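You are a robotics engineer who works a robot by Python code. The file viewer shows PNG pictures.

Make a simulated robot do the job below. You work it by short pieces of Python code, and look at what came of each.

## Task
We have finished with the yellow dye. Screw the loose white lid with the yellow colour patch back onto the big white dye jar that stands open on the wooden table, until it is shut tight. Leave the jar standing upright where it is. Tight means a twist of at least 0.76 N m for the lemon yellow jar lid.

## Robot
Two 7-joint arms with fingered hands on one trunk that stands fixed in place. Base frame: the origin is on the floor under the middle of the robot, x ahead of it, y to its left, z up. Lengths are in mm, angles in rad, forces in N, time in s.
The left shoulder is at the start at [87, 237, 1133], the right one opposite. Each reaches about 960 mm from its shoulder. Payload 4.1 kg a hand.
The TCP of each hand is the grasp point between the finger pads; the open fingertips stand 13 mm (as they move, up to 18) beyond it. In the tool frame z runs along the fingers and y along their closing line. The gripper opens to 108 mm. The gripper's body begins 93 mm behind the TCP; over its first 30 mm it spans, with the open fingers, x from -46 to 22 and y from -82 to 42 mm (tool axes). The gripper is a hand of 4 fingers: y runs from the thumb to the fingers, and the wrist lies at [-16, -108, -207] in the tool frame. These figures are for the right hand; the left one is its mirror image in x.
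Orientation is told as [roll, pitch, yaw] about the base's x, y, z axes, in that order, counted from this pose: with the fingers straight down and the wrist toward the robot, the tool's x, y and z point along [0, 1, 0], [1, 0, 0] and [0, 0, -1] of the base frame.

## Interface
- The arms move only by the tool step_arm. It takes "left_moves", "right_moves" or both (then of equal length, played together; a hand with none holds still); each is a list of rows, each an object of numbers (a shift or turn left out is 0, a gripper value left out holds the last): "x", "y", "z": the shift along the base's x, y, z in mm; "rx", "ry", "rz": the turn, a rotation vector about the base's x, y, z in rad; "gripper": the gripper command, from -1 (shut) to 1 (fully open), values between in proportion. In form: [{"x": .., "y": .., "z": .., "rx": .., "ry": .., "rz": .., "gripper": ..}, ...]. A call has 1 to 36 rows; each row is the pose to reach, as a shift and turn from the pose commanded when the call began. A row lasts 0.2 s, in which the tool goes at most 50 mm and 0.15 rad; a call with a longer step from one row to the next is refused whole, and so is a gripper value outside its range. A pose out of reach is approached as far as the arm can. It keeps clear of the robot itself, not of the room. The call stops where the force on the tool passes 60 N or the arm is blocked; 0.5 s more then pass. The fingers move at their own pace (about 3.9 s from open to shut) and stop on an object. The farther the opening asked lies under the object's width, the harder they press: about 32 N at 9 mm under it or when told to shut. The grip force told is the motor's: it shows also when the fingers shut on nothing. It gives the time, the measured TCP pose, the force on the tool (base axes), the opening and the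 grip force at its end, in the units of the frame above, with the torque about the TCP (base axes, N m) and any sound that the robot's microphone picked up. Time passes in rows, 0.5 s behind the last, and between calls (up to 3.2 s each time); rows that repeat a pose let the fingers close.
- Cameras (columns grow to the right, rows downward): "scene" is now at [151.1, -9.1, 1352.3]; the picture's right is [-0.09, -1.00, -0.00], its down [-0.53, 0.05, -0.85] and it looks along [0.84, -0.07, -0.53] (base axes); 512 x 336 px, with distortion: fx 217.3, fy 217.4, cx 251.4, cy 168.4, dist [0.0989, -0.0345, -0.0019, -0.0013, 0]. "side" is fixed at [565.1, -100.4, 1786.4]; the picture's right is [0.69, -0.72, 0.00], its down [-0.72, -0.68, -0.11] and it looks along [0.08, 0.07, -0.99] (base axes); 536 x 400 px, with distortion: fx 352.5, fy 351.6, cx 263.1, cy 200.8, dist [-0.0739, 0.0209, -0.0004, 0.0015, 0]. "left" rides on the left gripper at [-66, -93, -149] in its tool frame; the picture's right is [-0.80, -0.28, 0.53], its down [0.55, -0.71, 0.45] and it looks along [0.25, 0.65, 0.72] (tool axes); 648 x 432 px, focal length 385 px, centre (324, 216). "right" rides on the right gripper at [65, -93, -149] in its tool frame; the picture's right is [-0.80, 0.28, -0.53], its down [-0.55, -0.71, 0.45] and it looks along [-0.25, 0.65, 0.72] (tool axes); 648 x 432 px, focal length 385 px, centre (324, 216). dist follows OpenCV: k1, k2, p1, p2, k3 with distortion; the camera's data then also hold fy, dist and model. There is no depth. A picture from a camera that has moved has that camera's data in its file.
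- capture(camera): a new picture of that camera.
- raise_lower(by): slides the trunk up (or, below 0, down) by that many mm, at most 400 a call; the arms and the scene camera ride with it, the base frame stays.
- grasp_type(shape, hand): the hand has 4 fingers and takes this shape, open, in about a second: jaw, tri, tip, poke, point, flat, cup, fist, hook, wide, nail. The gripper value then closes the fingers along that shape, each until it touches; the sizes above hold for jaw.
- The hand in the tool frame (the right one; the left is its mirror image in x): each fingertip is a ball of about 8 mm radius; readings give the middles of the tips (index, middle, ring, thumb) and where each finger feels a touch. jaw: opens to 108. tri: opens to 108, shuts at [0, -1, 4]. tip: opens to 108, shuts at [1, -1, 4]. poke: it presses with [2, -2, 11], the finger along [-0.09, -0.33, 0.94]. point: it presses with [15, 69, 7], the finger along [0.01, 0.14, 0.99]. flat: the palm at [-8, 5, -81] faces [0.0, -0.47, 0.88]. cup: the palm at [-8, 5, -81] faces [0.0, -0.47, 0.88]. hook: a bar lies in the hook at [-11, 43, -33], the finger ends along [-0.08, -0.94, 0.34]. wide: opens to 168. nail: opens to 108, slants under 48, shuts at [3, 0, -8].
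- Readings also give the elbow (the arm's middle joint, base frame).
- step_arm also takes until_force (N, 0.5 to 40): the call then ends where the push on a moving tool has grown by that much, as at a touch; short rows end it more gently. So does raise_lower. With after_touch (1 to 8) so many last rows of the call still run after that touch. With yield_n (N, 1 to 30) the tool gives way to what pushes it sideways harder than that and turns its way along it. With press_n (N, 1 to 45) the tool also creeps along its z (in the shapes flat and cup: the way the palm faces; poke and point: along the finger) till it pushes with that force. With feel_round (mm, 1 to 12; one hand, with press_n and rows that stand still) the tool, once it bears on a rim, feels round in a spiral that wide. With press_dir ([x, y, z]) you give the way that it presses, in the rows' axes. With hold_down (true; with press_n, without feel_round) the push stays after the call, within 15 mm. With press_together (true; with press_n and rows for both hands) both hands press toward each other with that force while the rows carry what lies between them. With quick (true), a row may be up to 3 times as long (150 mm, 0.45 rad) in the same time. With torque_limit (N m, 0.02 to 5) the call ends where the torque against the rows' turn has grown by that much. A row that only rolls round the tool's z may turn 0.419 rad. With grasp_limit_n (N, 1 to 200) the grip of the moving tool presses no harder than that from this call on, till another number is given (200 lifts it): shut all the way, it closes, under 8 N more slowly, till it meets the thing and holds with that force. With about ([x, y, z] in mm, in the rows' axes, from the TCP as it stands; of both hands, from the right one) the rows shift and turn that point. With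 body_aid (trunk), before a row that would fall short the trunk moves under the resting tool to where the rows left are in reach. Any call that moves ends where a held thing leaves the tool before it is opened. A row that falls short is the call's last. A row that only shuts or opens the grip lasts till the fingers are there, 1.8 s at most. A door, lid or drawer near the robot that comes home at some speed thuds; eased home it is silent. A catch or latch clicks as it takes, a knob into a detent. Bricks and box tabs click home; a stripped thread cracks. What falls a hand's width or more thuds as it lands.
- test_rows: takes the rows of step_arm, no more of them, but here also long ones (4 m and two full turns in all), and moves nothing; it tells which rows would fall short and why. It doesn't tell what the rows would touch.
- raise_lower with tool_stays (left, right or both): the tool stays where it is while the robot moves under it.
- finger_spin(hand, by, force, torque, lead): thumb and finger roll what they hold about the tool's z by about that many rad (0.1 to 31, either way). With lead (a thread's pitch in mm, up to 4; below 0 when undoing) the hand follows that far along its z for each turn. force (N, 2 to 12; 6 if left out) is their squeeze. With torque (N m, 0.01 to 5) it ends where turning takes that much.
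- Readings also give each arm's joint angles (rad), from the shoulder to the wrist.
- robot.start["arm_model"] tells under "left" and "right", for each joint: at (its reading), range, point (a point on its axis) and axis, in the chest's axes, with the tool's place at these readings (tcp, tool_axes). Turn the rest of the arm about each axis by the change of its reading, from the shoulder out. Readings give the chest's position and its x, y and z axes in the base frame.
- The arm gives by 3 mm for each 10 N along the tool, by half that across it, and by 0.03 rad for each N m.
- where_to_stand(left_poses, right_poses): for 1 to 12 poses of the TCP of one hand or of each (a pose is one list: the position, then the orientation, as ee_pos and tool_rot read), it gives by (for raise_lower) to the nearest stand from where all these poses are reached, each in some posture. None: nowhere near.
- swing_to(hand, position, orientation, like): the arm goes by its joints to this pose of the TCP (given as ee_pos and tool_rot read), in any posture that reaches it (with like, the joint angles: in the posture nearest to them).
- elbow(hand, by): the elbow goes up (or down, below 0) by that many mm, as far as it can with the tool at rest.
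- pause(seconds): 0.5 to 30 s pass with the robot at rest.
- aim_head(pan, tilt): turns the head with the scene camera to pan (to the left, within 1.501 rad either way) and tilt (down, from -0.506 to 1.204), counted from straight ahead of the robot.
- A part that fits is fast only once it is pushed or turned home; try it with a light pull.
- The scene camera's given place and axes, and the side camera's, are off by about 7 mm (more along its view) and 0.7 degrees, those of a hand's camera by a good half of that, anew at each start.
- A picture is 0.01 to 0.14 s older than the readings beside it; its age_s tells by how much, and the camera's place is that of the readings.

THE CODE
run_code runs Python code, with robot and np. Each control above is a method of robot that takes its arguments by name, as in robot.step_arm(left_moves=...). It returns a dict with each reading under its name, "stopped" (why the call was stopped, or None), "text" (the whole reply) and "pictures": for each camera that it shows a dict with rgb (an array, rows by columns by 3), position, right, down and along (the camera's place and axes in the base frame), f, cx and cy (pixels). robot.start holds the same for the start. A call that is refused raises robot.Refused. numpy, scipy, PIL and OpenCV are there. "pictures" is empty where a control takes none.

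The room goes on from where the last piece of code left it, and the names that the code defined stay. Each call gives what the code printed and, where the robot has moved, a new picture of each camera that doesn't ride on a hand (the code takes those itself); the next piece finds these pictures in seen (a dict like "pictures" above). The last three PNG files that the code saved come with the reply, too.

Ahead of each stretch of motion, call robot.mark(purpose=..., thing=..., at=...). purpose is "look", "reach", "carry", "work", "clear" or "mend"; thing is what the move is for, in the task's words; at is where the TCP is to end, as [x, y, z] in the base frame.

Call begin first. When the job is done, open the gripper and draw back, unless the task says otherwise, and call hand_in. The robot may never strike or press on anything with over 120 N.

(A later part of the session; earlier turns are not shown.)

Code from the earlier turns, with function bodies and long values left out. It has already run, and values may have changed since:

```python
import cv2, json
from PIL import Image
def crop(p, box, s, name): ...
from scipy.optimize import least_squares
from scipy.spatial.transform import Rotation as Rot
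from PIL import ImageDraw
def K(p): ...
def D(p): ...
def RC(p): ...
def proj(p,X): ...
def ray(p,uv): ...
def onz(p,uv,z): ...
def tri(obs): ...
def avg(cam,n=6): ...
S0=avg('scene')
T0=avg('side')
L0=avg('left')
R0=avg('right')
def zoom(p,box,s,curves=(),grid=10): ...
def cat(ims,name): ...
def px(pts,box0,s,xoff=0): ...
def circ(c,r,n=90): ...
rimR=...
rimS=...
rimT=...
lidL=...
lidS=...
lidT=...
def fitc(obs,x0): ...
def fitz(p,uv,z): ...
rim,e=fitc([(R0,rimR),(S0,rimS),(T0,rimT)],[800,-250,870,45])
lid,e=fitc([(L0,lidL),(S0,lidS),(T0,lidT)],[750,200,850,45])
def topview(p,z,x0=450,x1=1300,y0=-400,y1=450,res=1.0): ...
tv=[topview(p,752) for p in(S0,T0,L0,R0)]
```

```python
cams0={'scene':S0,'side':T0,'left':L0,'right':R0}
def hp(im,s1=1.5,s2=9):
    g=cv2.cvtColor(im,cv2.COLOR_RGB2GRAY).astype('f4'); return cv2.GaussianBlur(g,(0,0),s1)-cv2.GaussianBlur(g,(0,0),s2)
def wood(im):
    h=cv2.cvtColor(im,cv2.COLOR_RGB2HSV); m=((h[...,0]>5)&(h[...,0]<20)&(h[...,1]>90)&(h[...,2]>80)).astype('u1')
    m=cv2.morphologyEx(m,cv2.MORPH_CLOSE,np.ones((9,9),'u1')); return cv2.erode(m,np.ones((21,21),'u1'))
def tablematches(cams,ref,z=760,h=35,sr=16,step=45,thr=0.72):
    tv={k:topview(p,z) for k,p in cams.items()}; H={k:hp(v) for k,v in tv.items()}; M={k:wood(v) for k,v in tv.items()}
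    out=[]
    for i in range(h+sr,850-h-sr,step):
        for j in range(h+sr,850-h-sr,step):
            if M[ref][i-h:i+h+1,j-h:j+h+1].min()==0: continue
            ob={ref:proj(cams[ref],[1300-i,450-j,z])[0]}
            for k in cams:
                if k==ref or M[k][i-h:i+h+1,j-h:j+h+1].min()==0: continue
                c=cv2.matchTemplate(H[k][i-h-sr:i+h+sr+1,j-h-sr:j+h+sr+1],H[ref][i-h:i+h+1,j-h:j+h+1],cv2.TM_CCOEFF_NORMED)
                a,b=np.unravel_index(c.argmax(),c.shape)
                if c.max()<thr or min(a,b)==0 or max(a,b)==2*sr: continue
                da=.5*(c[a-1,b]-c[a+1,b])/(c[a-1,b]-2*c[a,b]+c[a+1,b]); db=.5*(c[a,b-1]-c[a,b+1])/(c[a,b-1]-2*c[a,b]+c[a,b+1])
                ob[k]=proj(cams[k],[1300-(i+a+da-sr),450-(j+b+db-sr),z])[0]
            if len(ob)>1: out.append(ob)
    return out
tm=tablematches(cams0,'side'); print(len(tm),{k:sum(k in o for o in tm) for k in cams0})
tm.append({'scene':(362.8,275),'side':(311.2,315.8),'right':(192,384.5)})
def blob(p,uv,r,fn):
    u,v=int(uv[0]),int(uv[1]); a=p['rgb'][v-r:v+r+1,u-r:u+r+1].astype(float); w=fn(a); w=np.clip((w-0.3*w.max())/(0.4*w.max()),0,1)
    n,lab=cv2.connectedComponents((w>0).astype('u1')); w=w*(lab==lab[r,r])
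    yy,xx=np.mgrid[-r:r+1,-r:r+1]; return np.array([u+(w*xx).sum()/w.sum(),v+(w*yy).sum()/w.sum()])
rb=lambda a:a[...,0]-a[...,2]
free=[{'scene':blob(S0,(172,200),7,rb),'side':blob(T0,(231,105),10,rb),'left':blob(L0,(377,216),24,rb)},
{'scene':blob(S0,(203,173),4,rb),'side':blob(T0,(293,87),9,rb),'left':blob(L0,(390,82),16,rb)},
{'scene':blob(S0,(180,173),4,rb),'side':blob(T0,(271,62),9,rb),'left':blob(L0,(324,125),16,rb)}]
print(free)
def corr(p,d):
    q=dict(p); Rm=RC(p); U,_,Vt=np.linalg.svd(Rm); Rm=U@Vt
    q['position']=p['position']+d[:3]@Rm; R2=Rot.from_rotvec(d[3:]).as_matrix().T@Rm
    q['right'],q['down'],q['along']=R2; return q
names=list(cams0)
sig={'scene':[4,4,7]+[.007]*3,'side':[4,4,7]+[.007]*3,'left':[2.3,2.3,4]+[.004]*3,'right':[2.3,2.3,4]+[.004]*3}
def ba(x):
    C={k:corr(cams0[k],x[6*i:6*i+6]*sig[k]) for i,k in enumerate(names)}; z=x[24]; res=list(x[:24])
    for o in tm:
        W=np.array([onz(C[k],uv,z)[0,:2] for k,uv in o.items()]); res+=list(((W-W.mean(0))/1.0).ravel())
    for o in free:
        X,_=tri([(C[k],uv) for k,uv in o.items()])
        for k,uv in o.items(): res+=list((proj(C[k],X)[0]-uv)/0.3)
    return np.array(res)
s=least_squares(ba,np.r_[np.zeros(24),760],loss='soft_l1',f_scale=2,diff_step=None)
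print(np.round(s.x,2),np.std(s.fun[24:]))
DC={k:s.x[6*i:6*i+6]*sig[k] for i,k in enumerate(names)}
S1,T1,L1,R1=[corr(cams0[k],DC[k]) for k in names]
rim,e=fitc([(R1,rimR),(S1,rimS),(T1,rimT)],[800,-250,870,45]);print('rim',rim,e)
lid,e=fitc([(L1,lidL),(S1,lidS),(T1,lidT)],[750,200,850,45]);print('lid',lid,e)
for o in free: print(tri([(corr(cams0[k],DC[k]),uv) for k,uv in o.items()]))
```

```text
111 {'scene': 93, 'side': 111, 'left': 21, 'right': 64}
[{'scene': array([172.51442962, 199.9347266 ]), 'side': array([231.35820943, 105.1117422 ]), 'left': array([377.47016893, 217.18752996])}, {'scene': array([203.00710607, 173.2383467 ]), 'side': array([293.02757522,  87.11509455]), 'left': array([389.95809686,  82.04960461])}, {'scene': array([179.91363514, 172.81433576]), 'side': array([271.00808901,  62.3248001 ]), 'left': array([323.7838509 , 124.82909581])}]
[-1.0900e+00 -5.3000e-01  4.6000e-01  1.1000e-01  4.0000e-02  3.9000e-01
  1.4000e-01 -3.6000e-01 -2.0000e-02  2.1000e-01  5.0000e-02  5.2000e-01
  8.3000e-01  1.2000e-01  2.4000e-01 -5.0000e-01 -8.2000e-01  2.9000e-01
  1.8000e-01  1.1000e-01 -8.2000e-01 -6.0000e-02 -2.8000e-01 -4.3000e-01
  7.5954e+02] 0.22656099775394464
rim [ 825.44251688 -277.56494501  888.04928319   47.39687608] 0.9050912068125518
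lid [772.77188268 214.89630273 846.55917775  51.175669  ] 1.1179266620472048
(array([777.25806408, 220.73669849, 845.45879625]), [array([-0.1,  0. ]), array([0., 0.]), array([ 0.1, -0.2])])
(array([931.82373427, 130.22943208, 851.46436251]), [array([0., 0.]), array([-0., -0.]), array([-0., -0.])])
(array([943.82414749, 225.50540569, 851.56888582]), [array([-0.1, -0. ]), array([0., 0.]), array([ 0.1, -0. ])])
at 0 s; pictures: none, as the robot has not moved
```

```python
def fitct(obs,x0):
    def f(x):
        n=np.array([x[4],x[5],1.]);n/=np.linalg.norm(n);o=[]
        for p,uv,w in obs:
            d=ray(p,uv); t=((x[:3]-p['position'])@n)/(d@n); W=p['position']+d*t[:,None]
            o+=list(w*(np.linalg.norm(W-x[:3],axis=1)-x[3]))
        return o
    s=least_squares(f,x0); return np.round(s.x,3),np.std(s.fun)
print(fitct([(L1,lidL,3),(S1,lidS,.5),(T1,lidT,1)],[*lid,0,0]))
print(fitz(L1,lidL,845.3),fitz(T1,lidT,845.3),fitz(S1,lidS,845.3))
print(fitz(R1,rimR,888),fitz(T1,rimT,888),fitz(S1,rimS,888))
lc=fitz(L1,lidL,845.3)[0]; jc=fitz(R1,rimR,888)[0]
cat([zoom(R1,(205,80,330,210),6,[(circ([*jc[:2],888],47),'red'),(circ([*jc[:2],872],47),'blue'),(circ([*jc[:2],856],55),'green'),(circ([*jc[:2],764],55),'green')]),
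     zoom(L1,(330,160,455,285),6,[(circ([*lc[:2],845.3],51),'red'),(circ([*lc[:2],828],51),'blue')])],'a.png')
tv=[topview(p,z,550,950,100,500,0.6) for z in(828,910) for p in(T1,L1,S1)]
Image.fromarray(np.vstack([np.hstack(tv[:3]),np.hstack(tv[3:])])).save('b.png')
AM=robot.start['arm_model']
R0t=np.array([[0,1,0],[1,0,0],[0,0,-1.]]).T
def Rtool(rpy): return Rot.from_euler('xyz',rpy).as_matrix()@R0t
def rpy_of(Rm): return Rot.from_matrix(Rm@R0t.T).as_euler('xyz')
def fk(h,q,chest,cax=None,pts=False):
    m=AM[h]; Rm=np.eye(3); t=np.zeros(3); out=[]
    for i in range(7):
        a=np.array(m['axis'][i]);a=a/np.linalg.norm(a);p=np.array(m['point'][i]); out.append(Rm@p+t)
        Ri=cv2.Rodrigues(a*(q[i]-m['at'][i]))[0]; t=Rm@(p-Ri@p)+t; Rm=Rm@Ri
    C=np.array(robot.start['chest axes'] if cax is None else cax).T
    pos=C@(Rm@np.array(m['tcp'])+t)+chest; Rt=C@Rm@np.array(m['tool_axes']).T
    if pts: return pos,Rt,np.array(out)@C.T+chest
    return pos,Rt
st=robot.start; ch=np.array(st['chest position'])
for h in('left','right'):
    p,Rt,pp=fk(h,st[h+'_joint angles'],ch,pts=True); print(p,rpy_of(Rt)); print(np.round((pp-p)@Rt))
    for q4 in(0.035,0.2,0.4,0.6,0.8):
        q=np.array(st[h+'_joint angles']);q[3]=q4;pp=fk(h,q,ch,pts=True)[2];print(q4,np.linalg.norm(pp[5]-pp[1]))
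```

```text
(array([7.73148e+02, 2.15289e+02, 8.46680e+02, 5.10590e+01, 1.30000e-02,
       3.00000e-03]), np.float64(1.2477323426890816))
(array([774.2, 215.6,  51. ]), np.float64(0.43)) (array([772.5, 214.4,  51.8]), np.float64(0.8)) (array([774.2, 215.6,  51.4]), np.float64(1.41))
(array([ 825. , -277.5,   47.6]), np.float64(0.38)) (array([ 825.5, -278.2,   46.6]), np.float64(0.63)) (array([ 826.1, -277.1,   48. ]), np.float64(0.61))
[ 630.59091134  230.24895494 1011.30352512] [ 0.00035971 -0.00350385 -0.00137996]
[[ -66. -559. -116.]
 [   5. -542. -124.]
 [  85. -467.  -89.]
 [ 255. -269.  -20.]
 [ 174. -211.  -68.]
 [  16. -108. -207.]
 [  16.  -75. -163.]]
0.035 717.9333350464763
0.2 724.1171991121307
0.4 725.0533962086512
0.6 718.7952286534686
0.8 705.4065340280566
[ 488.25501526 -320.89079466 1088.17058771] [-0.00121314 -0.00186701  0.00030678]
[[ 155. -417.  -38.]
 [  84. -400.  -46.]
 [ -27. -374.  -60.]
 [-278. -286. -107.]
 [-223. -204. -156.]
 [ -16. -108. -207.]
 [ -16.  -75. -163.]]
0.035 715.7772007585776
0.2 711.7899397085292
0.4 700.506682413463
0.6 682.2656340015978
0.8 657.2524679850635
at 0 s; pictures: a.png
```

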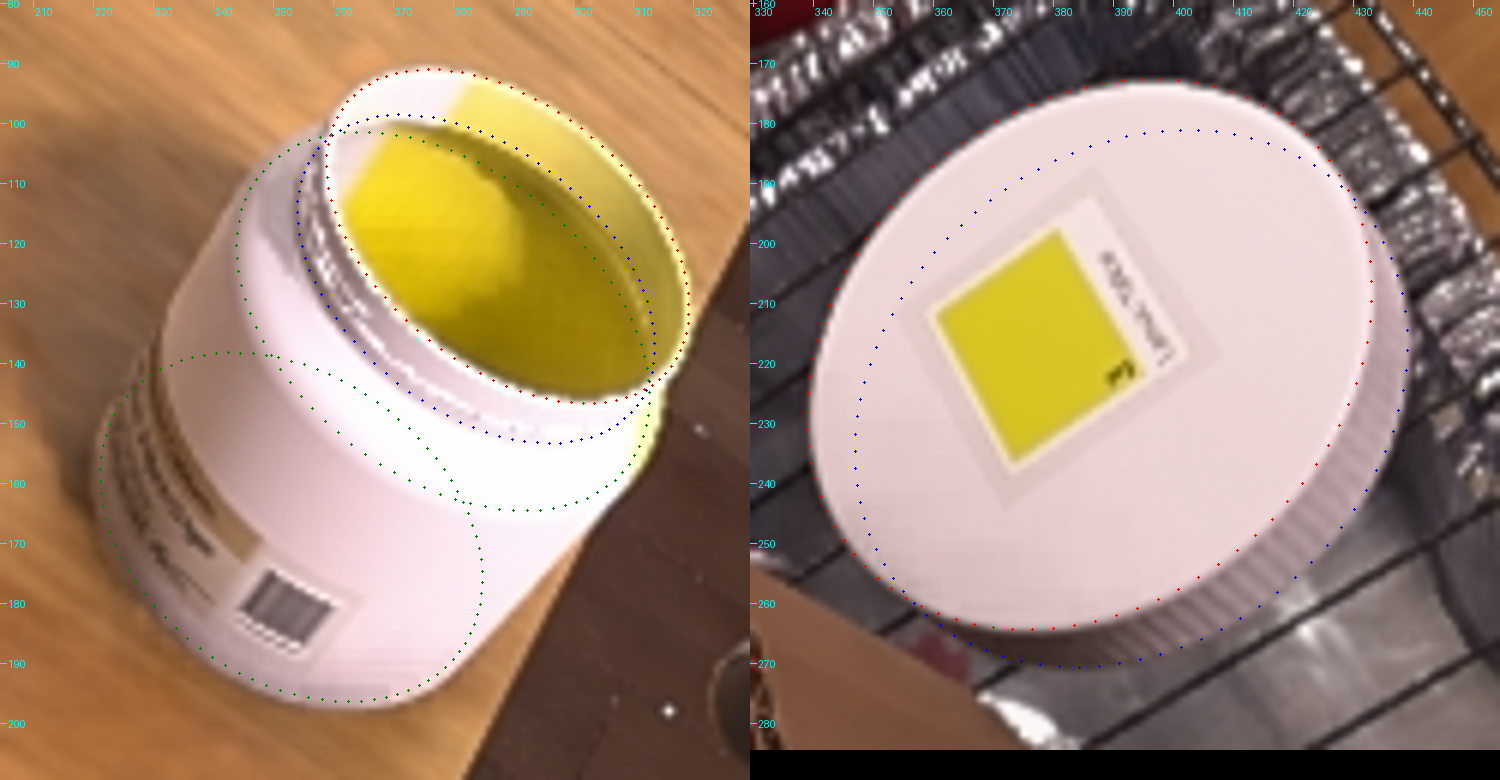

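View /workdir/runs/start0/b.png

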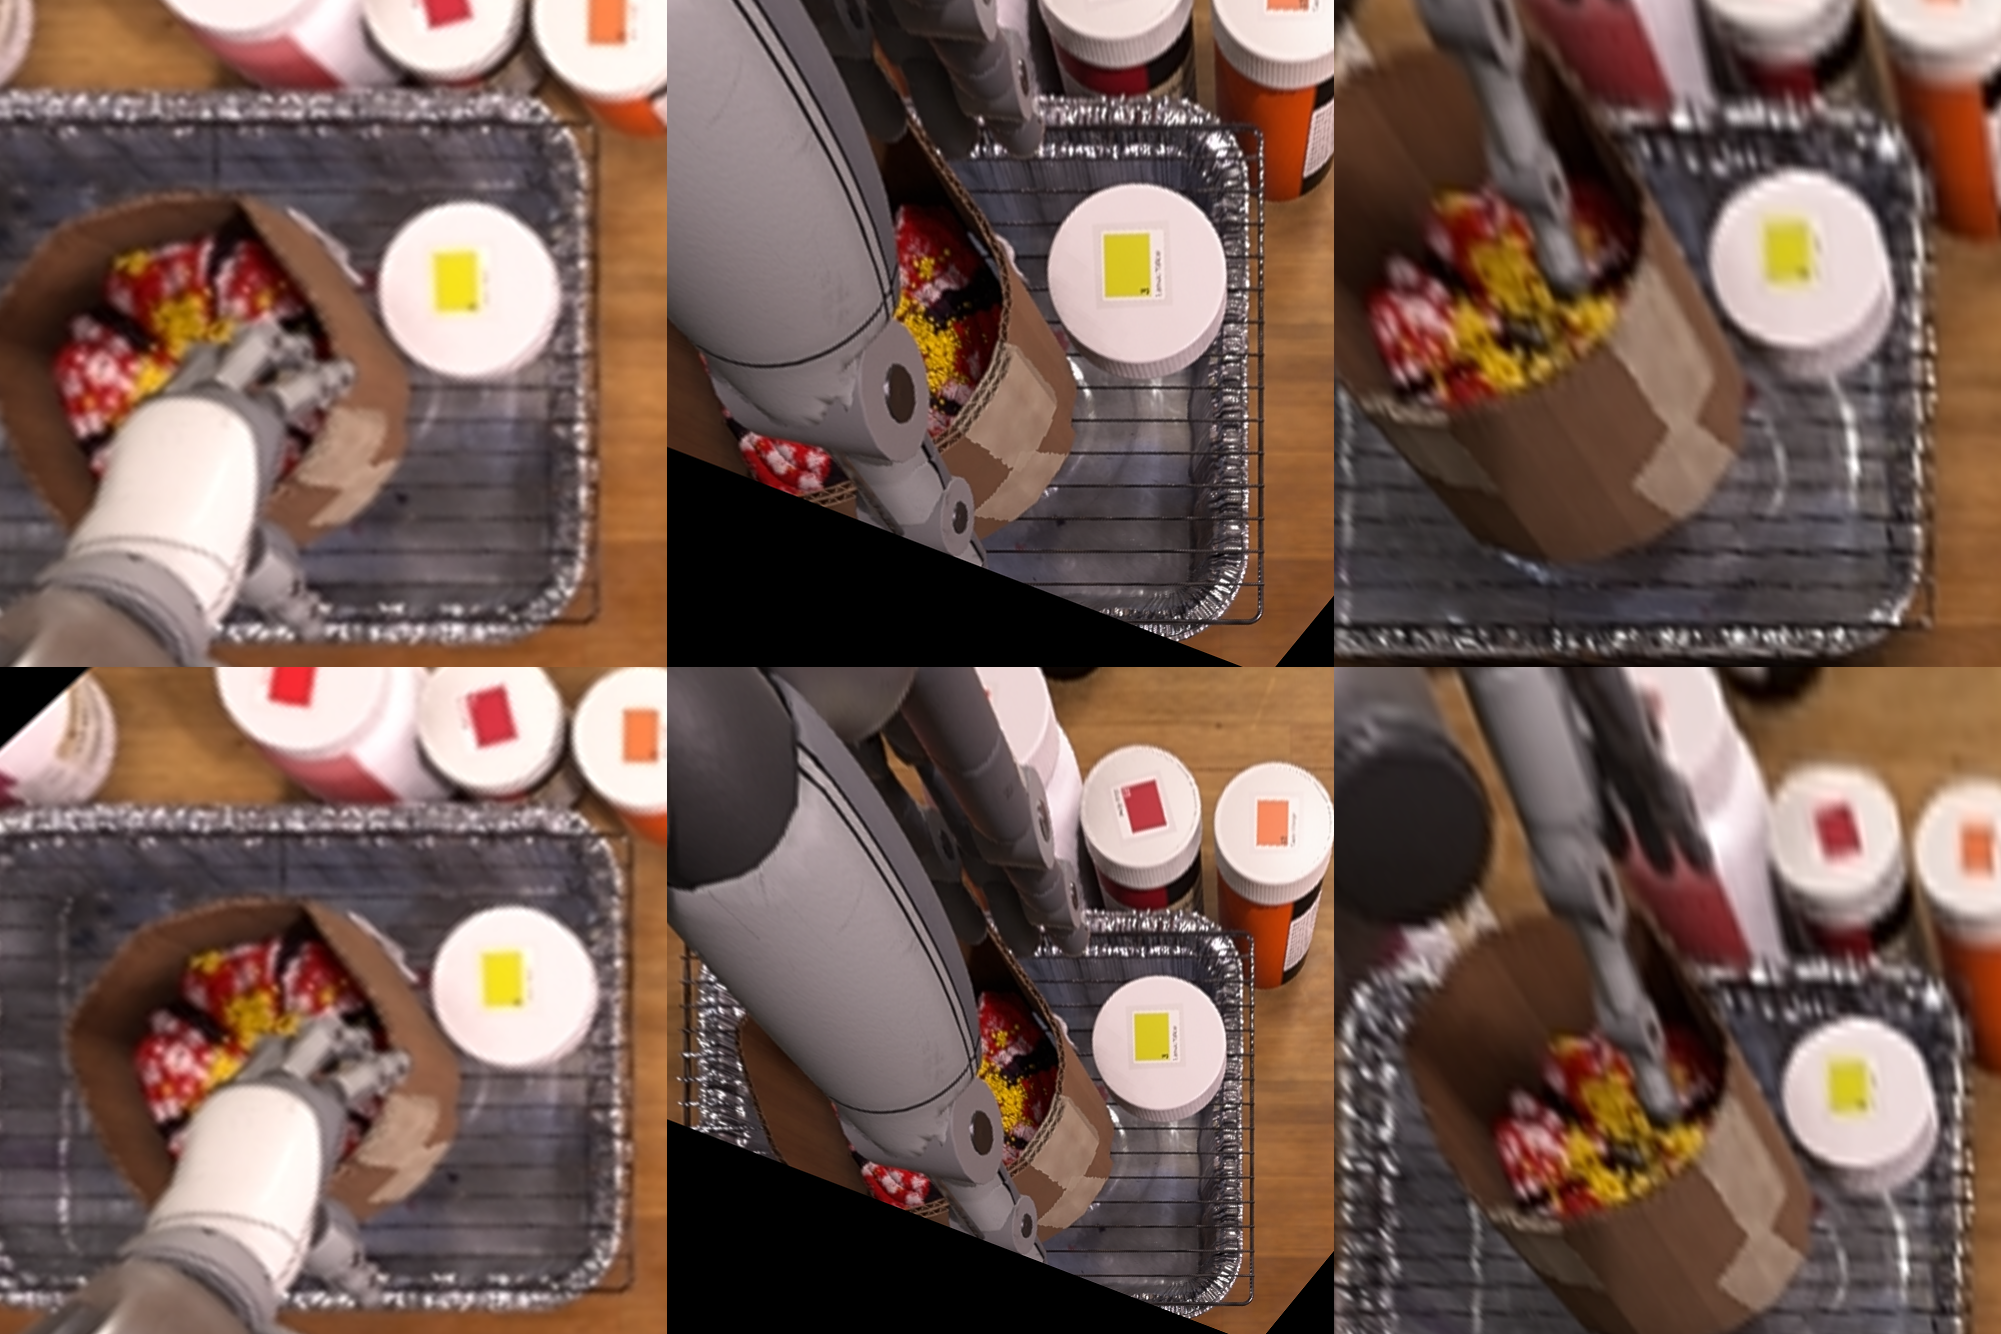

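```python
import time
def ws(**k):
    r=robot.where_to_stand(**k); return r.get('by')
t=time.time()
for d in (0,10,20,30,45,60):
    u=np.array([687,452.]);u/=np.linalg.norm(u); p=lc[:2]-d*u
    print(d,[ws(right_poses=[[*p,840,0,0,yaw]]) for yaw in(0.3,0.45,0.6)])
print(time.time()-t)
# tilted about tool x (fingers forward)
for tilt in(0.05,0.1,0.15,0.2):
    print('pitch',tilt,ws(right_poses=[[*lc[:2],840,0,-tilt,0.45]]))
for yaw in(-1.4,-1.2,-1,-.8,-.4,0,.4,.8,1,1.2):
    print('jar',yaw,ws(right_poses=[[*jc[:2],890,0,0,yaw]]))
```

```text
0 [None, None, None]
10 [None, None, None]
20 [None, None, None]
30 [0.0, 0.0, 0.0]
45 [0.0, 0.0, 0.0]
60 [0.0, 0.0, 0.0]
2.4368789196014404
pitch 0.05 None
pitch 0.1 None
pitch 0.15 -100.0
pitch 0.2 -100.0
jar -1.4 None
jar -1.2 0.0
jar -1 0.0
jar -0.8 0.0
jar -0.4 0.0
jar 0 0.0
jar 0.4 0.0
jar 0.8 0.0
jar 1 None
jar 1.2 None
at 0 s; pictures: scene, side
```

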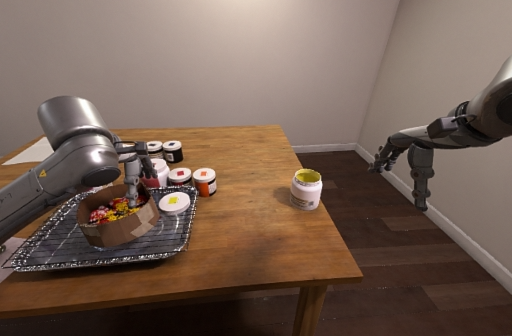

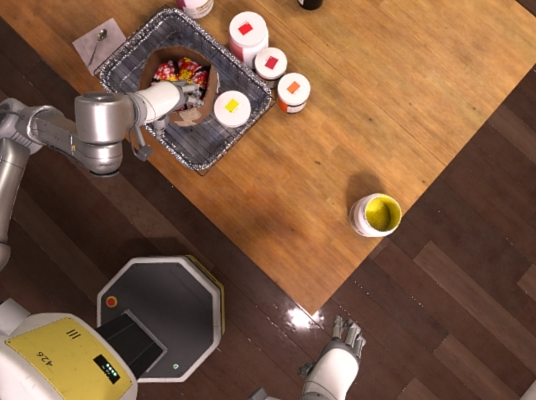

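```python
Rx=lambda a:Rot.from_rotvec([a,0,0]).as_matrix(); Ry=lambda a:Rot.from_rotvec([0,a,0]).as_matrix(); Rz=lambda a:Rot.from_rotvec([0,0,a]).as_matrix()
tipsR=np.array([[9.4,59,4.2],[-10.4,60,3.8],[-27.6,58,0.3],[-6.9,-59,2]])
def Rlid(lean,pitch,yaw): return Rz(yaw)@Ry(-pitch)@Rx(lean)@R0t
u=np.array([687,452.,0]);u/=np.linalg.norm(u)
for lean,pitch in[(0.15,0.05),(0.2,0.03),(0.2,0.06),(0.25,0.02),(0.25,0.05),(0.3,0.02),(0.3,0.04),(0.35,0.02),(0.35,0.04),(0.4,0.03)]:
    w=Rlid(lean,pitch,0)@(np.array([-16,-108,-207.])-[-9,0,3]); yaw=np.arctan2(452,687)-np.arctan2(-w[1],-w[0])
    Rm=Rlid(lean,pitch,yaw); p=np.array([*lc[:2],838])-Rm@[-9,0,3]; wr=p+Rm@[-16,-108,-207]
    print(lean,pitch,round(yaw,2),'tips z',np.round((p+tipsR@Rm.T)[:,2],1),'wrist',np.round(wr),round(np.hypot(wr[0]-87,wr[1]+237)),[ws(right_poses=[[*(p+m*u),*rpy_of(Rm)]]) for m in(0,5,10)])
def Rhold(b,yaw):
    # left hand: z forward, y to the left, x down; pitched down by b about y, then yawed
    M=np.array([[0,0,-1],[0,1,0],[1,0,0.]]).T
    return Rz(yaw)@Ry(b)@M
v=np.array([738,-515.,0]);v/=np.linalg.norm(v)
for b in(0.1,0.2,0.3,0.4,0.5):
  for yaw in(-0.9,-1.1,-1.25):
    Rm=Rhold(b,yaw); p=np.array([*jc[:2],815]); wr=p+Rm@[16,-108,-207]
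    print(b,yaw,np.round(wr),round(np.hypot(wr[0]-87,wr[1]-237)),[ws(left_poses=[[*(p+m*v),*rpy_of(Rm)]]) for m in(0,10,20)])
```

```text
0.15 0.05 0.27 tips z [842.5 840.  840.8 836.4] wrist [ 670.  147. 1039.] 699 [None, None, None]
0.2 0.03 0.18 tips z [842.2 838.7 838.7 837.6] wrist [ 671.  147. 1039.] 699 [None, None, None]
0.2 0.06 0.2 tips z [844.  840.5 840.4 835.9] wrist [ 666.  144. 1036.] 693 [None, None, None]
0.25 0.02 0.1 tips z [842.6 838.1 837.2 838.3] wrist [ 669.  146. 1038.] 696 [None, None, None]
0.25 0.05 0.12 tips z [844.3 839.9 838.9 836.5] wrist [ 664.  143. 1034.] 691 [-100.0, None, None]
0.3 0.02 0.03 tips z [843.5 838.  836.2 838.4] wrist [ 664.  143. 1034.] 691 [-100.0, None, None]
0.3 0.04 0.05 tips z [844.6 839.2 837.4 837.2] wrist [ 662.  142. 1032.] 688 [-100.0, None, None]
0.35 0.02 -0.03 tips z [844.4 838.  835.3 838.5] wrist [ 660.  140. 1031.] 686 [-100.0, -100.0, None]
0.35 0.04 -0.01 tips z [845.5 839.2 836.5 837.3] wrist [ 657.  139. 1028.] 683 [-100.0, -100.0, None]
0.4 0.03 -0.08 tips z [845.8 838.5 835.  838. ] wrist [ 654.  137. 1025.] 679 [-100.0, -100.0, -100.0]
0.1 -0.9 [ 611. -182.  820.] 671 [-300.0, -300.0, None]
0.1 -1.1 [ 635. -142.  820.] 666 [-300.0, -300.0, -300.0]
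0.1 -1.25 [ 657. -115.  820.] 670 [-300.0, -300.0, -300.0]
0.2 -0.9 [ 612. -183.  840.] 673 [-300.0, -300.0, None]
0.2 -1.1 [ 635. -143.  840.] 667 [-300.0, -300.0, -300.0]
0.2 -1.25 [ 658. -116.  840.] 671 [-300.0, -300.0, -300.0]
0.3 -0.9 [ 615. -186.  861.] 676 [-200.0, -200.0, None]
0.3 -1.1 [ 637. -146.  861.] 670 [-200.0, -200.0, -300.0]
0.3 -1.25 [ 659. -119.  861.] 674 [-200.0, -200.0, None]
0.4 -0.9 [ 618. -190.  881.] 682 [-200.0, None, None]
0.4 -1.1 [ 639. -151.  881.] 675 [-200.0, -200.0, None]
0.4 -1.25 [ 660. -125.  881.] 678 [-200.0, -200.0, None]
0.5 -0.9 [ 623. -196.  900.] 689 [-200.0, None, None]
0.5 -1.1 [ 643. -158.  900.] 682 [-200.0, None, None]
0.5 -1.25 [ 663. -132.  900.] 684 [-200.0, None, None]
at 0 s; pictures: scene, side
```

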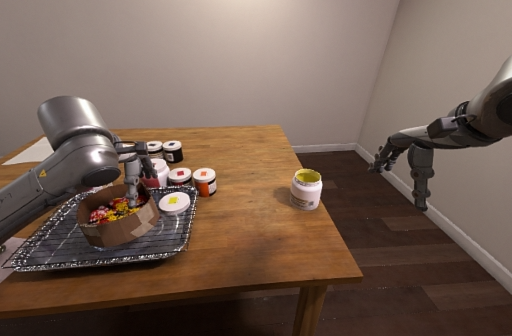

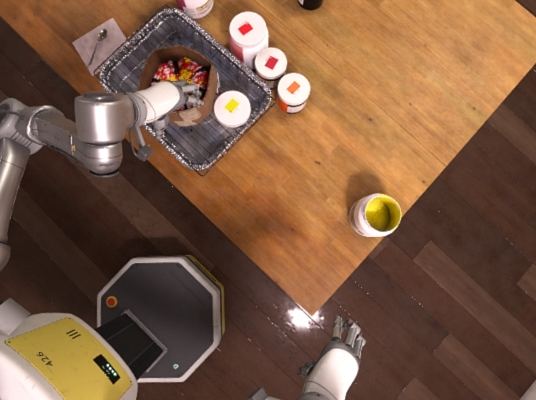

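```python
def row(dp,dR=None,g=None):
    o=dict(x=float(dp[0]),y=float(dp[1]),z=float(dp[2]))
    if dR is not None:
        rv=Rot.from_matrix(dR).as_rotvec(); o.update(rx=float(rv[0]),ry=float(rv[1]),rz=float(rv[2]))
    if g is not None:o['gripper']=float(g)
    return o
pR=np.array(st['right_ee_pos']);RR=Rtool(st['right_tool_rot']);pL=np.array(st['left_ee_pos']);RL=Rtool(st['left_tool_rot'])
Rm=Rlid(0.3,0.03,0.04); p=np.array([*lc[:2],838])-Rm@[-9,0,3]
for up,m in[(100,0),(100,10),(100,20),(100,30),(100,45),(160,0),(200,0)]:
    r=robot.test_rows(right_moves=[row([0,0,0]),row(p+m*u+[-30,-30,up+60]-pR,Rm@RR.T),row(p+m*u+[0,0,up]-pR,Rm@RR.T)],left_moves=[row([-50,250,50])]*3)
    print(up,m,r['text'])
print(r.keys())
Rh=Rhold(0.3,-1.1)
for up,m in[(100,0),(150,0),(150,10),(200,10),(200,20),(200,35)]:
    r=robot.test_rows(left_moves=[row([0,0,0]),row(np.array([*jc[:2],815+up])+m*v-pL,Rh@RL.T)],right_moves=[row([0,-200,0])]*2)
    print('L',up,m,r['text'])
```

```text
100 0 every row is in reach
left fingertips at the last pose, as now bent (base frame): [[643.0, 473.0, 1055.0], [644.0, 492.0, 1055.0], [644.0, 510.0, 1059.0], [521.0, 489.0, 1057.0]]
right fingertips at the last pose, as now bent (base frame): [[834.0, 235.0, 946.0], [836.0, 217.0, 940.0], [837.0, 199.0, 938.0], [713.0, 215.0, 939.0]]
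100 10 every row is in reach
left fingertips at the last pose, as now bent (base frame): [[643.0, 473.0, 1055.0], [644.0, 492.0, 1055.0], [644.0, 510.0, 1059.0], [521.0, 489.0, 1057.0]]
right fingertips at the last pose, as now bent (base frame): [[842.0, 241.0, 946.0], [844.0, 223.0, 940.0], [845.0, 205.0, 938.0], [721.0, 220.0, 939.0]]
100 20 every row is in reach
left fingertips at the last pose, as now bent (base frame): [[643.0, 473.0, 1055.0], [644.0, 492.0, 1055.0], [644.0, 510.0, 1059.0], [521.0, 489.0, 1057.0]]
right fingertips at the last pose, as now bent (base frame): [[851.0, 246.0, 946.0], [853.0, 228.0, 940.0], [853.0, 210.0, 938.0], [730.0, 226.0, 939.0]]
100 30 every row is in reach
left fingertips at the last pose, as now bent (base frame): [[643.0, 473.0, 1055.0], [644.0, 492.0, 1055.0], [644.0, 510.0, 1059.0], [521.0, 489.0, 1057.0]]
right fingertips at the last pose, as now bent (base frame): [[859.0, 252.0, 946.0], [861.0, 234.0, 940.0], [862.0, 216.0, 938.0], [738.0, 231.0, 939.0]]
100 45 right hand would fall short: row 3 (row 3: the arm is stretched; short by 21.0 mm and 0.0 rad; no clear posture reaches the last pose from here; it does with the tool turned by [0.384, -0.332, -0.105] rad about the base axes; with body_aid the robot looks for a place from which the rows are in reach)
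left fingertips at the last pose, as now bent (base frame): [[643.0, 473.0, 1055.0], [644.0, 492.0, 1055.0], [644.0, 510.0, 1059.0], [521.0, 489.0, 1057.0]]
right fingertips at the last pose, as now bent (base frame): [[872.0, 260.0, 946.0], [873.0, 242.0, 940.0], [874.0, 224.0, 938.0], [750.0, 240.0, 939.0]]
160 0 every row is in reach
left fingertips at the last pose, as now bent (base frame): [[643.0, 473.0, 1055.0], [644.0, 492.0, 1055.0], [644.0, 510.0, 1059.0], [521.0, 489.0, 1057.0]]
right fingertips at the last pose, as now bent (base frame): [[834.0, 235.0, 1006.0], [836.0, 217.0, 1000.0], [837.0, 199.0, 998.0], [713.0, 215.0, 999.0]]
200 0 every row is in reach
left fingertips at the last pose, as now bent (base frame): [[643.0, 473.0, 1055.0], [644.0, 492.0, 1055.0], [644.0, 510.0, 1059.0], [521.0, 489.0, 1057.0]]
right fingertips at the last pose, as now bent (base frame): [[834.0, 235.0, 1046.0], [836.0, 217.0, 1040.0], [837.0, 199.0, 1038.0], [713.0, 215.0, 1039.0]]
dict_keys(['stopped', 'text', 'every row is in reach', 'left fingertips at the last pose, as now bent (base frame)', 'right fingertips at the last pose, as now bent (base frame)', 'pictures'])
L 100 0 every row is in reach
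left fingertips at the last pose, as now bent (base frame): [[881.0, -255.0, 924.0], [880.0, -250.0, 905.0], [875.0, -241.0, 889.0], [770.0, -305.0, 909.0]]
right fingertips at the last pose, as now bent (base frame): [[551.0, -511.0, 1082.0], [552.0, -530.0, 1082.0], [552.0, -548.0, 1086.0], [429.0, -527.0, 1085.0]]
L 150 0 every row is in reach
left fingertips at the last pose, as now bent (base frame): [[881.0, -255.0, 974.0], [880.0, -250.0, 955.0], [875.0, -241.0, 939.0], [770.0, -305.0, 959.0]]
right fingertips at the last pose, as now bent (base frame): [[551.0, -511.0, 1082.0], [552.0, -530.0, 1082.0], [552.0, -548.0, 1086.0], [429.0, -527.0, 1085.0]]
L 150 10 every row is in reach
left fingertips at the last pose, as now bent (base frame): [[889.0, -261.0, 974.0], [888.0, -255.0, 955.0], [884.0, -247.0, 939.0], [778.0, -310.0, 959.0]]
right fingertips at the last pose, as now bent (base frame): [[551.0, -511.0, 1082.0], [552.0, -530.0, 1082.0], [552.0, -548.0, 1086.0], [429.0, -527.0, 1085.0]]
L 200 10 every row is in reach
left fingertips at the last pose, as now bent (base frame): [[889.0, -261.0, 1024.0], [888.0, -255.0, 1005.0], [884.0, -247.0, 989.0], [778.0, -310.0, 1009.0]]
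right fingertips at the last pose, as now bent (base frame): [[551.0, -511.0, 1082.0], [552.0, -530.0, 1082.0], [552.0, -548.0, 1086.0], [429.0, -527.0, 1085.0]]
L 200 20 every row is in reach
left fingertips at the last pose, as now bent (base frame): [[898.0, -266.0, 1024.0], [896.0, -261.0, 1005.0], [892.0, -253.0, 989.0], [786.0, -316.0, 1009.0]]
right fingertips at the last pose, as now bent (base frame): [[551.0, -511.0, 1082.0], [552.0, -530.0, 1082.0], [552.0, -548.0, 1086.0], [429.0, -527.0, 1085.0]]
L 200 35 every row is in reach
left fingertips at the last pose, as now bent (base frame): [[910.0, -275.0, 1024.0], [908.0, -270.0, 1005.0], [904.0, -261.0, 989.0], [798.0, -325.0, 1009.0]]
right fingertips at the last pose, as now bent (base frame): [[551.0, -511.0, 1082.0], [552.0, -530.0, 1082.0], [552.0, -548.0, 1086.0], [429.0, -527.0, 1085.0]]
at 0 s; pictures: scene, side
```

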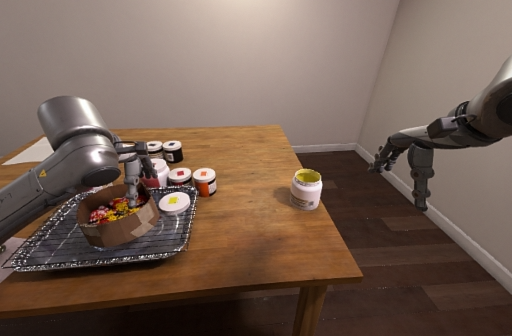

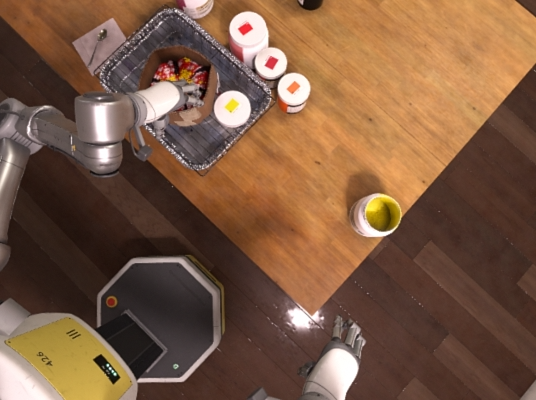

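```python
from scipy.interpolate import CubicSpline
cmd={'left':[pL.copy(),RL.copy()],'right':[pR.copy(),RR.copy()]}
def bez(ctrl):
    ctrl=[np.array(c,float) for c in ctrl]
    def f(s):
        c=ctrl
        while len(c)>1:c=[a*(1-s)+b*s for a,b in zip(c,c[1:])]
        return c[0]
    return f
def ease(n,a=0.25):
    t=np.linspace(0,1,2001); v=np.clip(np.minimum(t,1-t)/a,0,1); s=np.cumsum(v); s/=s[-1]
    return np.interp(np.arange(1,n+1)/n,t,s)
def path(h,p,Rm,n,via=(),g=None,rot_by=1.0):
    p0,Ra=cmd[h]; f=bez([p0,*via,p]); rv=Rot.from_matrix(Rm@Ra.T).as_rotvec()
    return [row(f(s)-p0,Rot.from_rotvec(rv*min(1,s/rot_by)).as_matrix(),g) for s in ease(n)]
def show(r,hands=('left','right')):
    global last; last=r
    print('\n'.join(l for l in r['text'].split('\n') if not any(l.startswith(h+'_') for h in('left','right') if h not in hands) and not l.startswith(('trunk travel','head pan'))))
def meas(r,h): return [np.array(r[h+'_ee_pos'],float),Rtool(r[h+'_tool_rot'])]
gw=lambda w:2*w/168-1
Rg=Rlid(0.2,0.025,0.18); pg=np.array([*lc[:2],838])-Rg@[-9,0,3]
pR1=pg+[-10,-7,55+140]
pL1=np.array([540,360,1150.]); RL1=Rhold(0.55,-0.95)
rr=path('right',pR1,Rg,19,via=[[690,-250,1060]],g=gw(126)); ll=path('left',pL1,RL1,13); ll+= [ll[-1]]*6
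print(robot.test_rows(right_moves=rr,left_moves=ll)['text'])
for rows in(rr,ll):
    a=np.array([[0]*6]+[[r[k] for k in('x','y','z','rx','ry','rz')] for r in rows]);d=np.diff(a,axis=0);print(np.linalg.norm(d[:,:3],axis=1).max(),np.linalg.norm(d[:,3:],axis=1).max())
def handpts(h,p,Rm):
    sx=1 if h=='right' else -1
    q=np.array([[9,95,-16],[-28,95,-16],[-7,-90,-16],[65,-93,-149],[-16,-108,-207],[-12,-20,-110],[-16,-60,-150]],float)*[sx,1,1]
    return p+q@Rm.T
def pose_of(h,r): return cmd[h][0]+[r['x'],r['y'],r['z']],Rot.from_rotvec([r['rx'],r['ry'],r['rz']]).as_matrix()@cmd[h][1]
print([int(np.linalg.norm(handpts('right',*pose_of('right',a))[:,None]-handpts('left',*pose_of('left',b))[None],axis=2).min()) for a,b in zip(rr,ll)])
```

```text
every row is in reach
left fingertips at the last pose, as now bent (base frame): [[593.0, 390.0, 1157.0], [588.0, 398.0, 1141.0], [581.0, 409.0, 1127.0], [488.0, 327.0, 1144.0]]
right fingertips at the last pose, as now bent (base frame): [[821.0, 237.0, 1038.0], [825.0, 219.0, 1035.0], [828.0, 201.0, 1035.0], [703.0, 200.0, 1034.0]]
55.23668449985767 0.019071034019704187
21.90054142393303 0.12114987953176776
[451, 454, 459, 466, 470, 472, 474, 467, 445, 422, 396, 366, 333, 299, 268, 247, 221, 203, 197]
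at 0 s; pictures: scene, side
```

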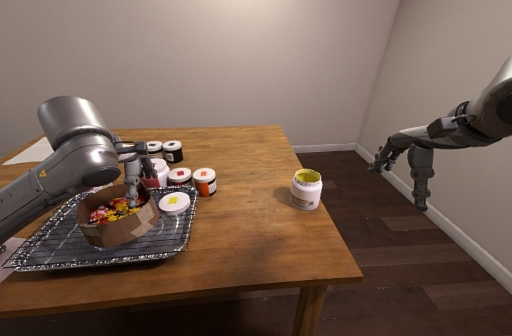

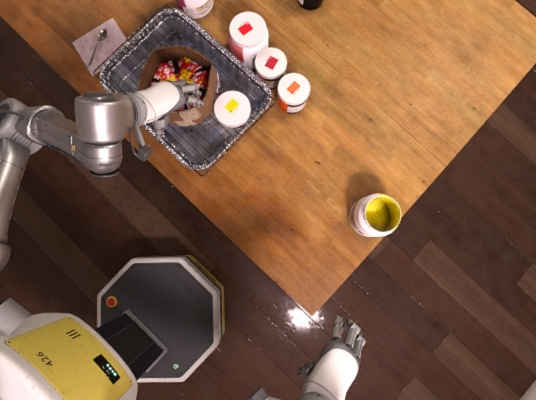

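```python
def path(h,p,Rm,n,via=(),g=None,rot_by=1.0):
    p0,Ra=cmd[h]; f=bez([p0,*via,p]); rv=Rot.from_matrix(Rm@Ra.T).as_rotvec()
    tt=np.linspace(0,1,201); Pp=np.array([f(t) for t in tt]); al=np.r_[0,np.cumsum(np.linalg.norm(np.diff(Pp,axis=0),axis=1)+1e-9)]; al/=al[-1]
    return [row(f(np.interp(s,al,tt))-p0,Rot.from_rotvec(rv*min(1,s/rot_by)).as_matrix(),g) for s in ease(n)]
rr=path('right',pR1,Rg,18,via=[[660,-100,1055]],g=gw(126)); ll=path('left',pL1,RL1,13); ll+= [ll[-1]]*5
dm=[int(np.linalg.norm(handpts('right',*pose_of('right',a))[:,None]-handpts('left',*pose_of('left',b))[None],axis=2).min()) for a,b in zip(rr,ll)]
tr=robot.test_rows(right_moves=rr,left_moves=ll)['text']; print(dm,tr)
assert min(dm)>150 and tr.startswith('every row')
robot.mark(purpose='reach',thing='white lid with the yellow colour patch',at=[float(a) for a in pg])
r=robot.grasp_type(shape='wide',hand='right'); print(r['right_fingertips'],r['right_grip_width'],r['right_ee_pos'])
r=robot.step_arm(right_moves=rr,left_moves=ll); show(r)
cmd['right']=[pR1,Rg];cmd['left']=[pL1,RL1]
Ra=avg('right',4); Image.fromarray(Ra['rgb']).resize((1296,864),Image.BICUBIC).save('a.png')
```

```text
[449, 443, 435, 424, 409, 396, 386, 372, 346, 322, 300, 279, 259, 242, 233, 213, 201, 197] every row is in reach
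left fingertips at the last pose, as now bent (base frame): [[593.0, 390.0, 1157.0], [588.0, 398.0, 1141.0], [581.0, 409.0, 1127.0], [488.0, 327.0, 1144.0]]
right fingertips at the last pose, as now bent (base frame): [[821.0, 237.0, 1038.0], [825.0, 219.0, 1035.0], [828.0, 201.0, 1035.0], [703.0, 200.0, 1034.0]]
[[9.1, 90.0, -19.1], [-9.8, 87.6, -15.7], [-28.5, 90.4, -20.7], [-9.4, -90.4, -15.9]] 165.9 [490.3, -319.9, 1085.1]
t: 5.8
left_ee_pos: [539.8, 361.4, 1150.2]
left_tool_rot: [-1.019, 0.0, 0.623]
left_ft_force: [-0.8, -0.6, 0.7]
left_ft_torque: [0.0, -0.02, -0.03]
left_grip_width: 107.9
left_finger_force: 0.0
left_shape: jaw
left_fingertips: [[-9.1, 60.8, 4.0], [10.1, 61.7, 3.8], [27.9, 61.3, -1.0], [7.4, -61.0, 2.4]]
left_joint angles: [0.342, 1.0, 0.429, 2.48, 1.075, -1.541, 1.73]
left_elbow: [197.3, 561.6, 951.5]
right_ee_pos: [762.4, 215.2, 1038.8]
right_tool_rot: [0.195, -0.025, 0.177]
right_ft_force: [0.2, 0.1, 0.3]
right_ft_torque: [0.02, 0.0, 0.01]
right_grip_width: 124.4
right_finger_force: 0.1
right_shape: wide
right_fingertips: [[8.5, 71.2, -1.9], [-9.2, 71.3, -1.3], [-27.6, 71.1, -5.3], [-7.5, -70.1, -2.9]]
right_joint angles: [1.662, 0.099, -0.801, 0.648, -2.197, 1.215, -2.428]
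right_elbow: [460.9, -122.6, 1172.1]
left joints allow a turn about the tool's z of: [4.538, -1.396]
right joints allow a turn about the tool's z of: [0.349, -0.349]
chest position: [4.5, 2.1, 1124.9]
chest axes: [[1.0, 0.0, -0.0041], [0.0, 1.0, -0.0023], [0.0041, 0.0023, 1.0]]
at 6 s; pictures: scene, side, a.png
```

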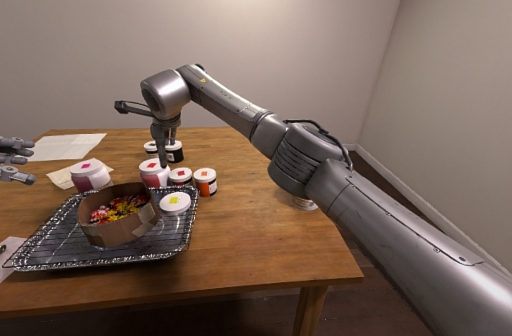

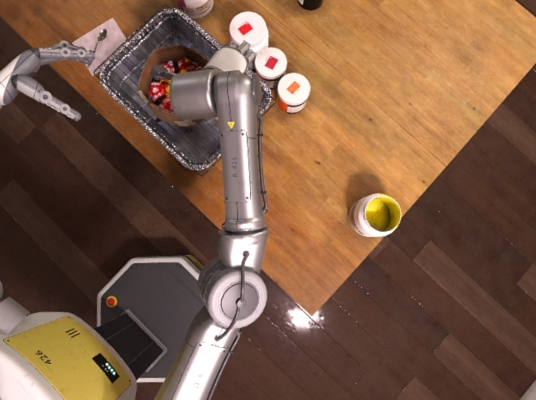

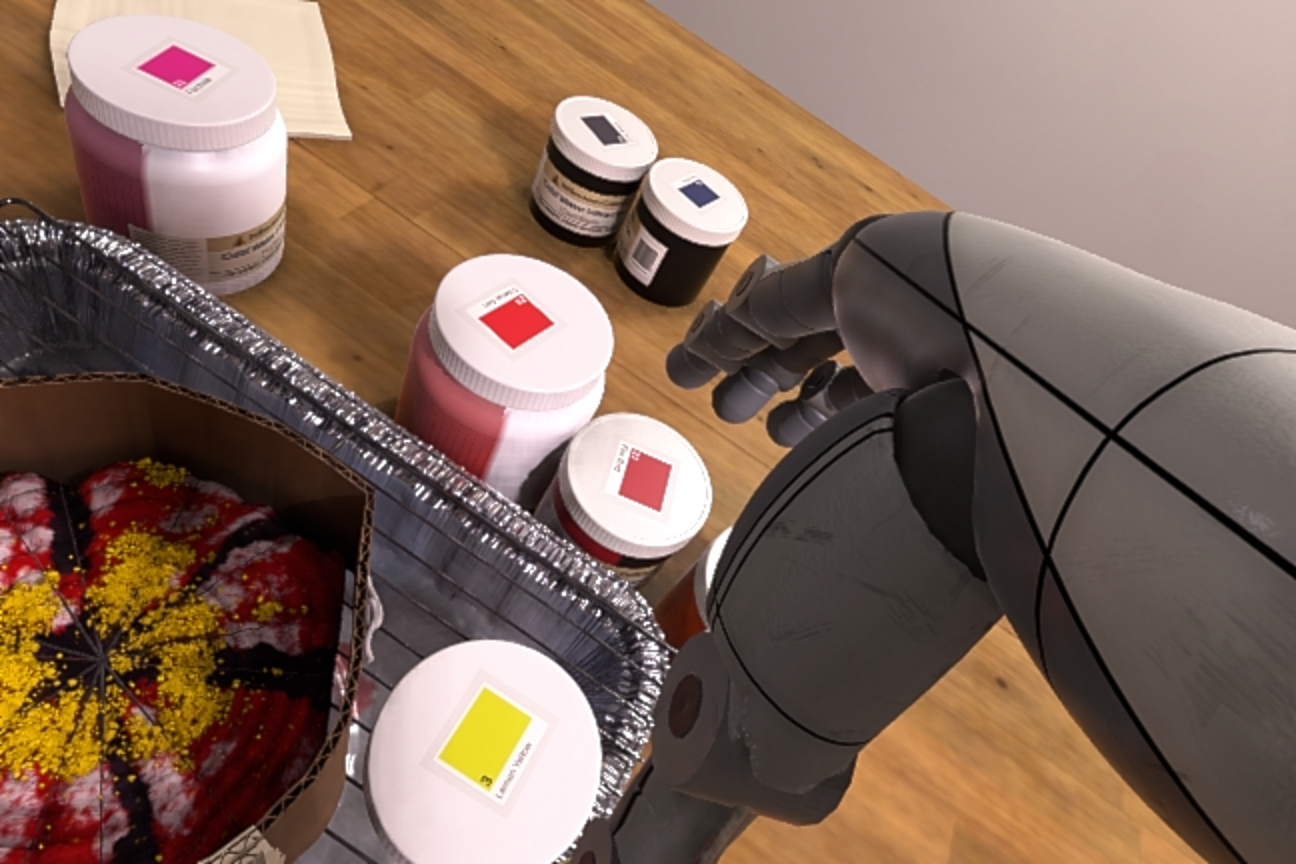

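```python
r=robot.raise_lower(by=-140); show(r)
for h in cmd: cmd[h][0]=cmd[h][0]+[0,0,-140]
print(cmd['right'][0],cmd['left'][0])
Rb=avg('right',5); Rbc=corr(Rb,DC['right']); Rac=corr(Ra,DC['right'])
p,Rm=meas(r,'right'); tips=p+np.array(r['right_fingertips'])@Rm.T
zoom(Rbc,(0,0,648,432),2,[(circ([*lc[:2],845.3],51),'red'),(circ([*lc[:2],828],51),'blue'),(tips,'lime')],grid=50).save('a.png')
Xp=np.array([777.26,220.74,845.46])
obs=[(q,blob(q,proj(q,Xp)[0],rad,rb)) for q,rad in((Rac,34),(Rbc,50))]
print([ (o[1],proj(o[0],Xp)) for o in obs]); print(tri(obs)); print(tri(obs+[(corr(cams0[k],DC[k]),uv) for k,uv in free[0].items()]))
```

```text
t: 8.1
left_ee_pos: [539.2, 360.2, 1010.8]
left_tool_rot: [-1.019, 0.0, 0.623]
left_ft_force: [0.4, 0.6, -0.6]
left_ft_torque: [0.05, 0.0, 0.03]
left_grip_width: 107.9
left_finger_force: 0.0
left_shape: jaw
left_fingertips: [[-9.1, 60.8, 4.0], [10.1, 61.7, 3.8], [27.9, 61.3, -1.0], [7.4, -61.0, 2.4]]
left_joint angles: [0.349, 1.0, 0.428, 2.477, 1.077, -1.545, 1.73]
left_elbow: [201.8, 562.5, 817.2]
right_ee_pos: [761.8, 216.1, 900.0]
right_tool_rot: [0.198, -0.026, 0.175]
right_ft_force: [0.0, -0.3, -0.7]
right_ft_torque: [0.04, 0.01, -0.02]
right_grip_width: 124.4
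right_finger_force: 0.1
right_shape: wide
right_fingertips: [[8.5, 71.2, -1.9], [-9.2, 71.3, -1.3], [-27.6, 71.1, -5.3], [-7.5, -70.1, -2.9]]
right_joint angles: [1.656, 0.091, -0.764, 0.644, -2.231, 1.225, -2.438]
right_elbow: [460.9, -120.0, 1028.8]
chest position: [4.7, 1.6, 984.2]
chest axes: [[1.0, 0.0, -0.0037], [0.0, 1.0, -0.0024], [0.0037, 0.0024, 1.0]]
[762.61127123 216.67055209 897.72674622] [ 540.  360. 1010.]
[(array([242.34664657, 368.97641714]), array([[241.86467367, 366.63296726]])), (array([291.7619879 , 308.40329369]), array([[292.81828253, 306.438619  ]]))]
(array([776.33802915, 219.88994483, 844.2492084 ]), [array([-0.6, -0.5]), array([0.9, 0.7])])
(array([776.09420656, 220.22356882, 846.39574331]), [array([-0.5, -1.1]), array([ 1.3, -0.6]), array([-0.,  0.]), array([-0.2,  0.3]), array([ 0.5, -0.1])])
at 8 s; pictures: scene, side, a.png
```

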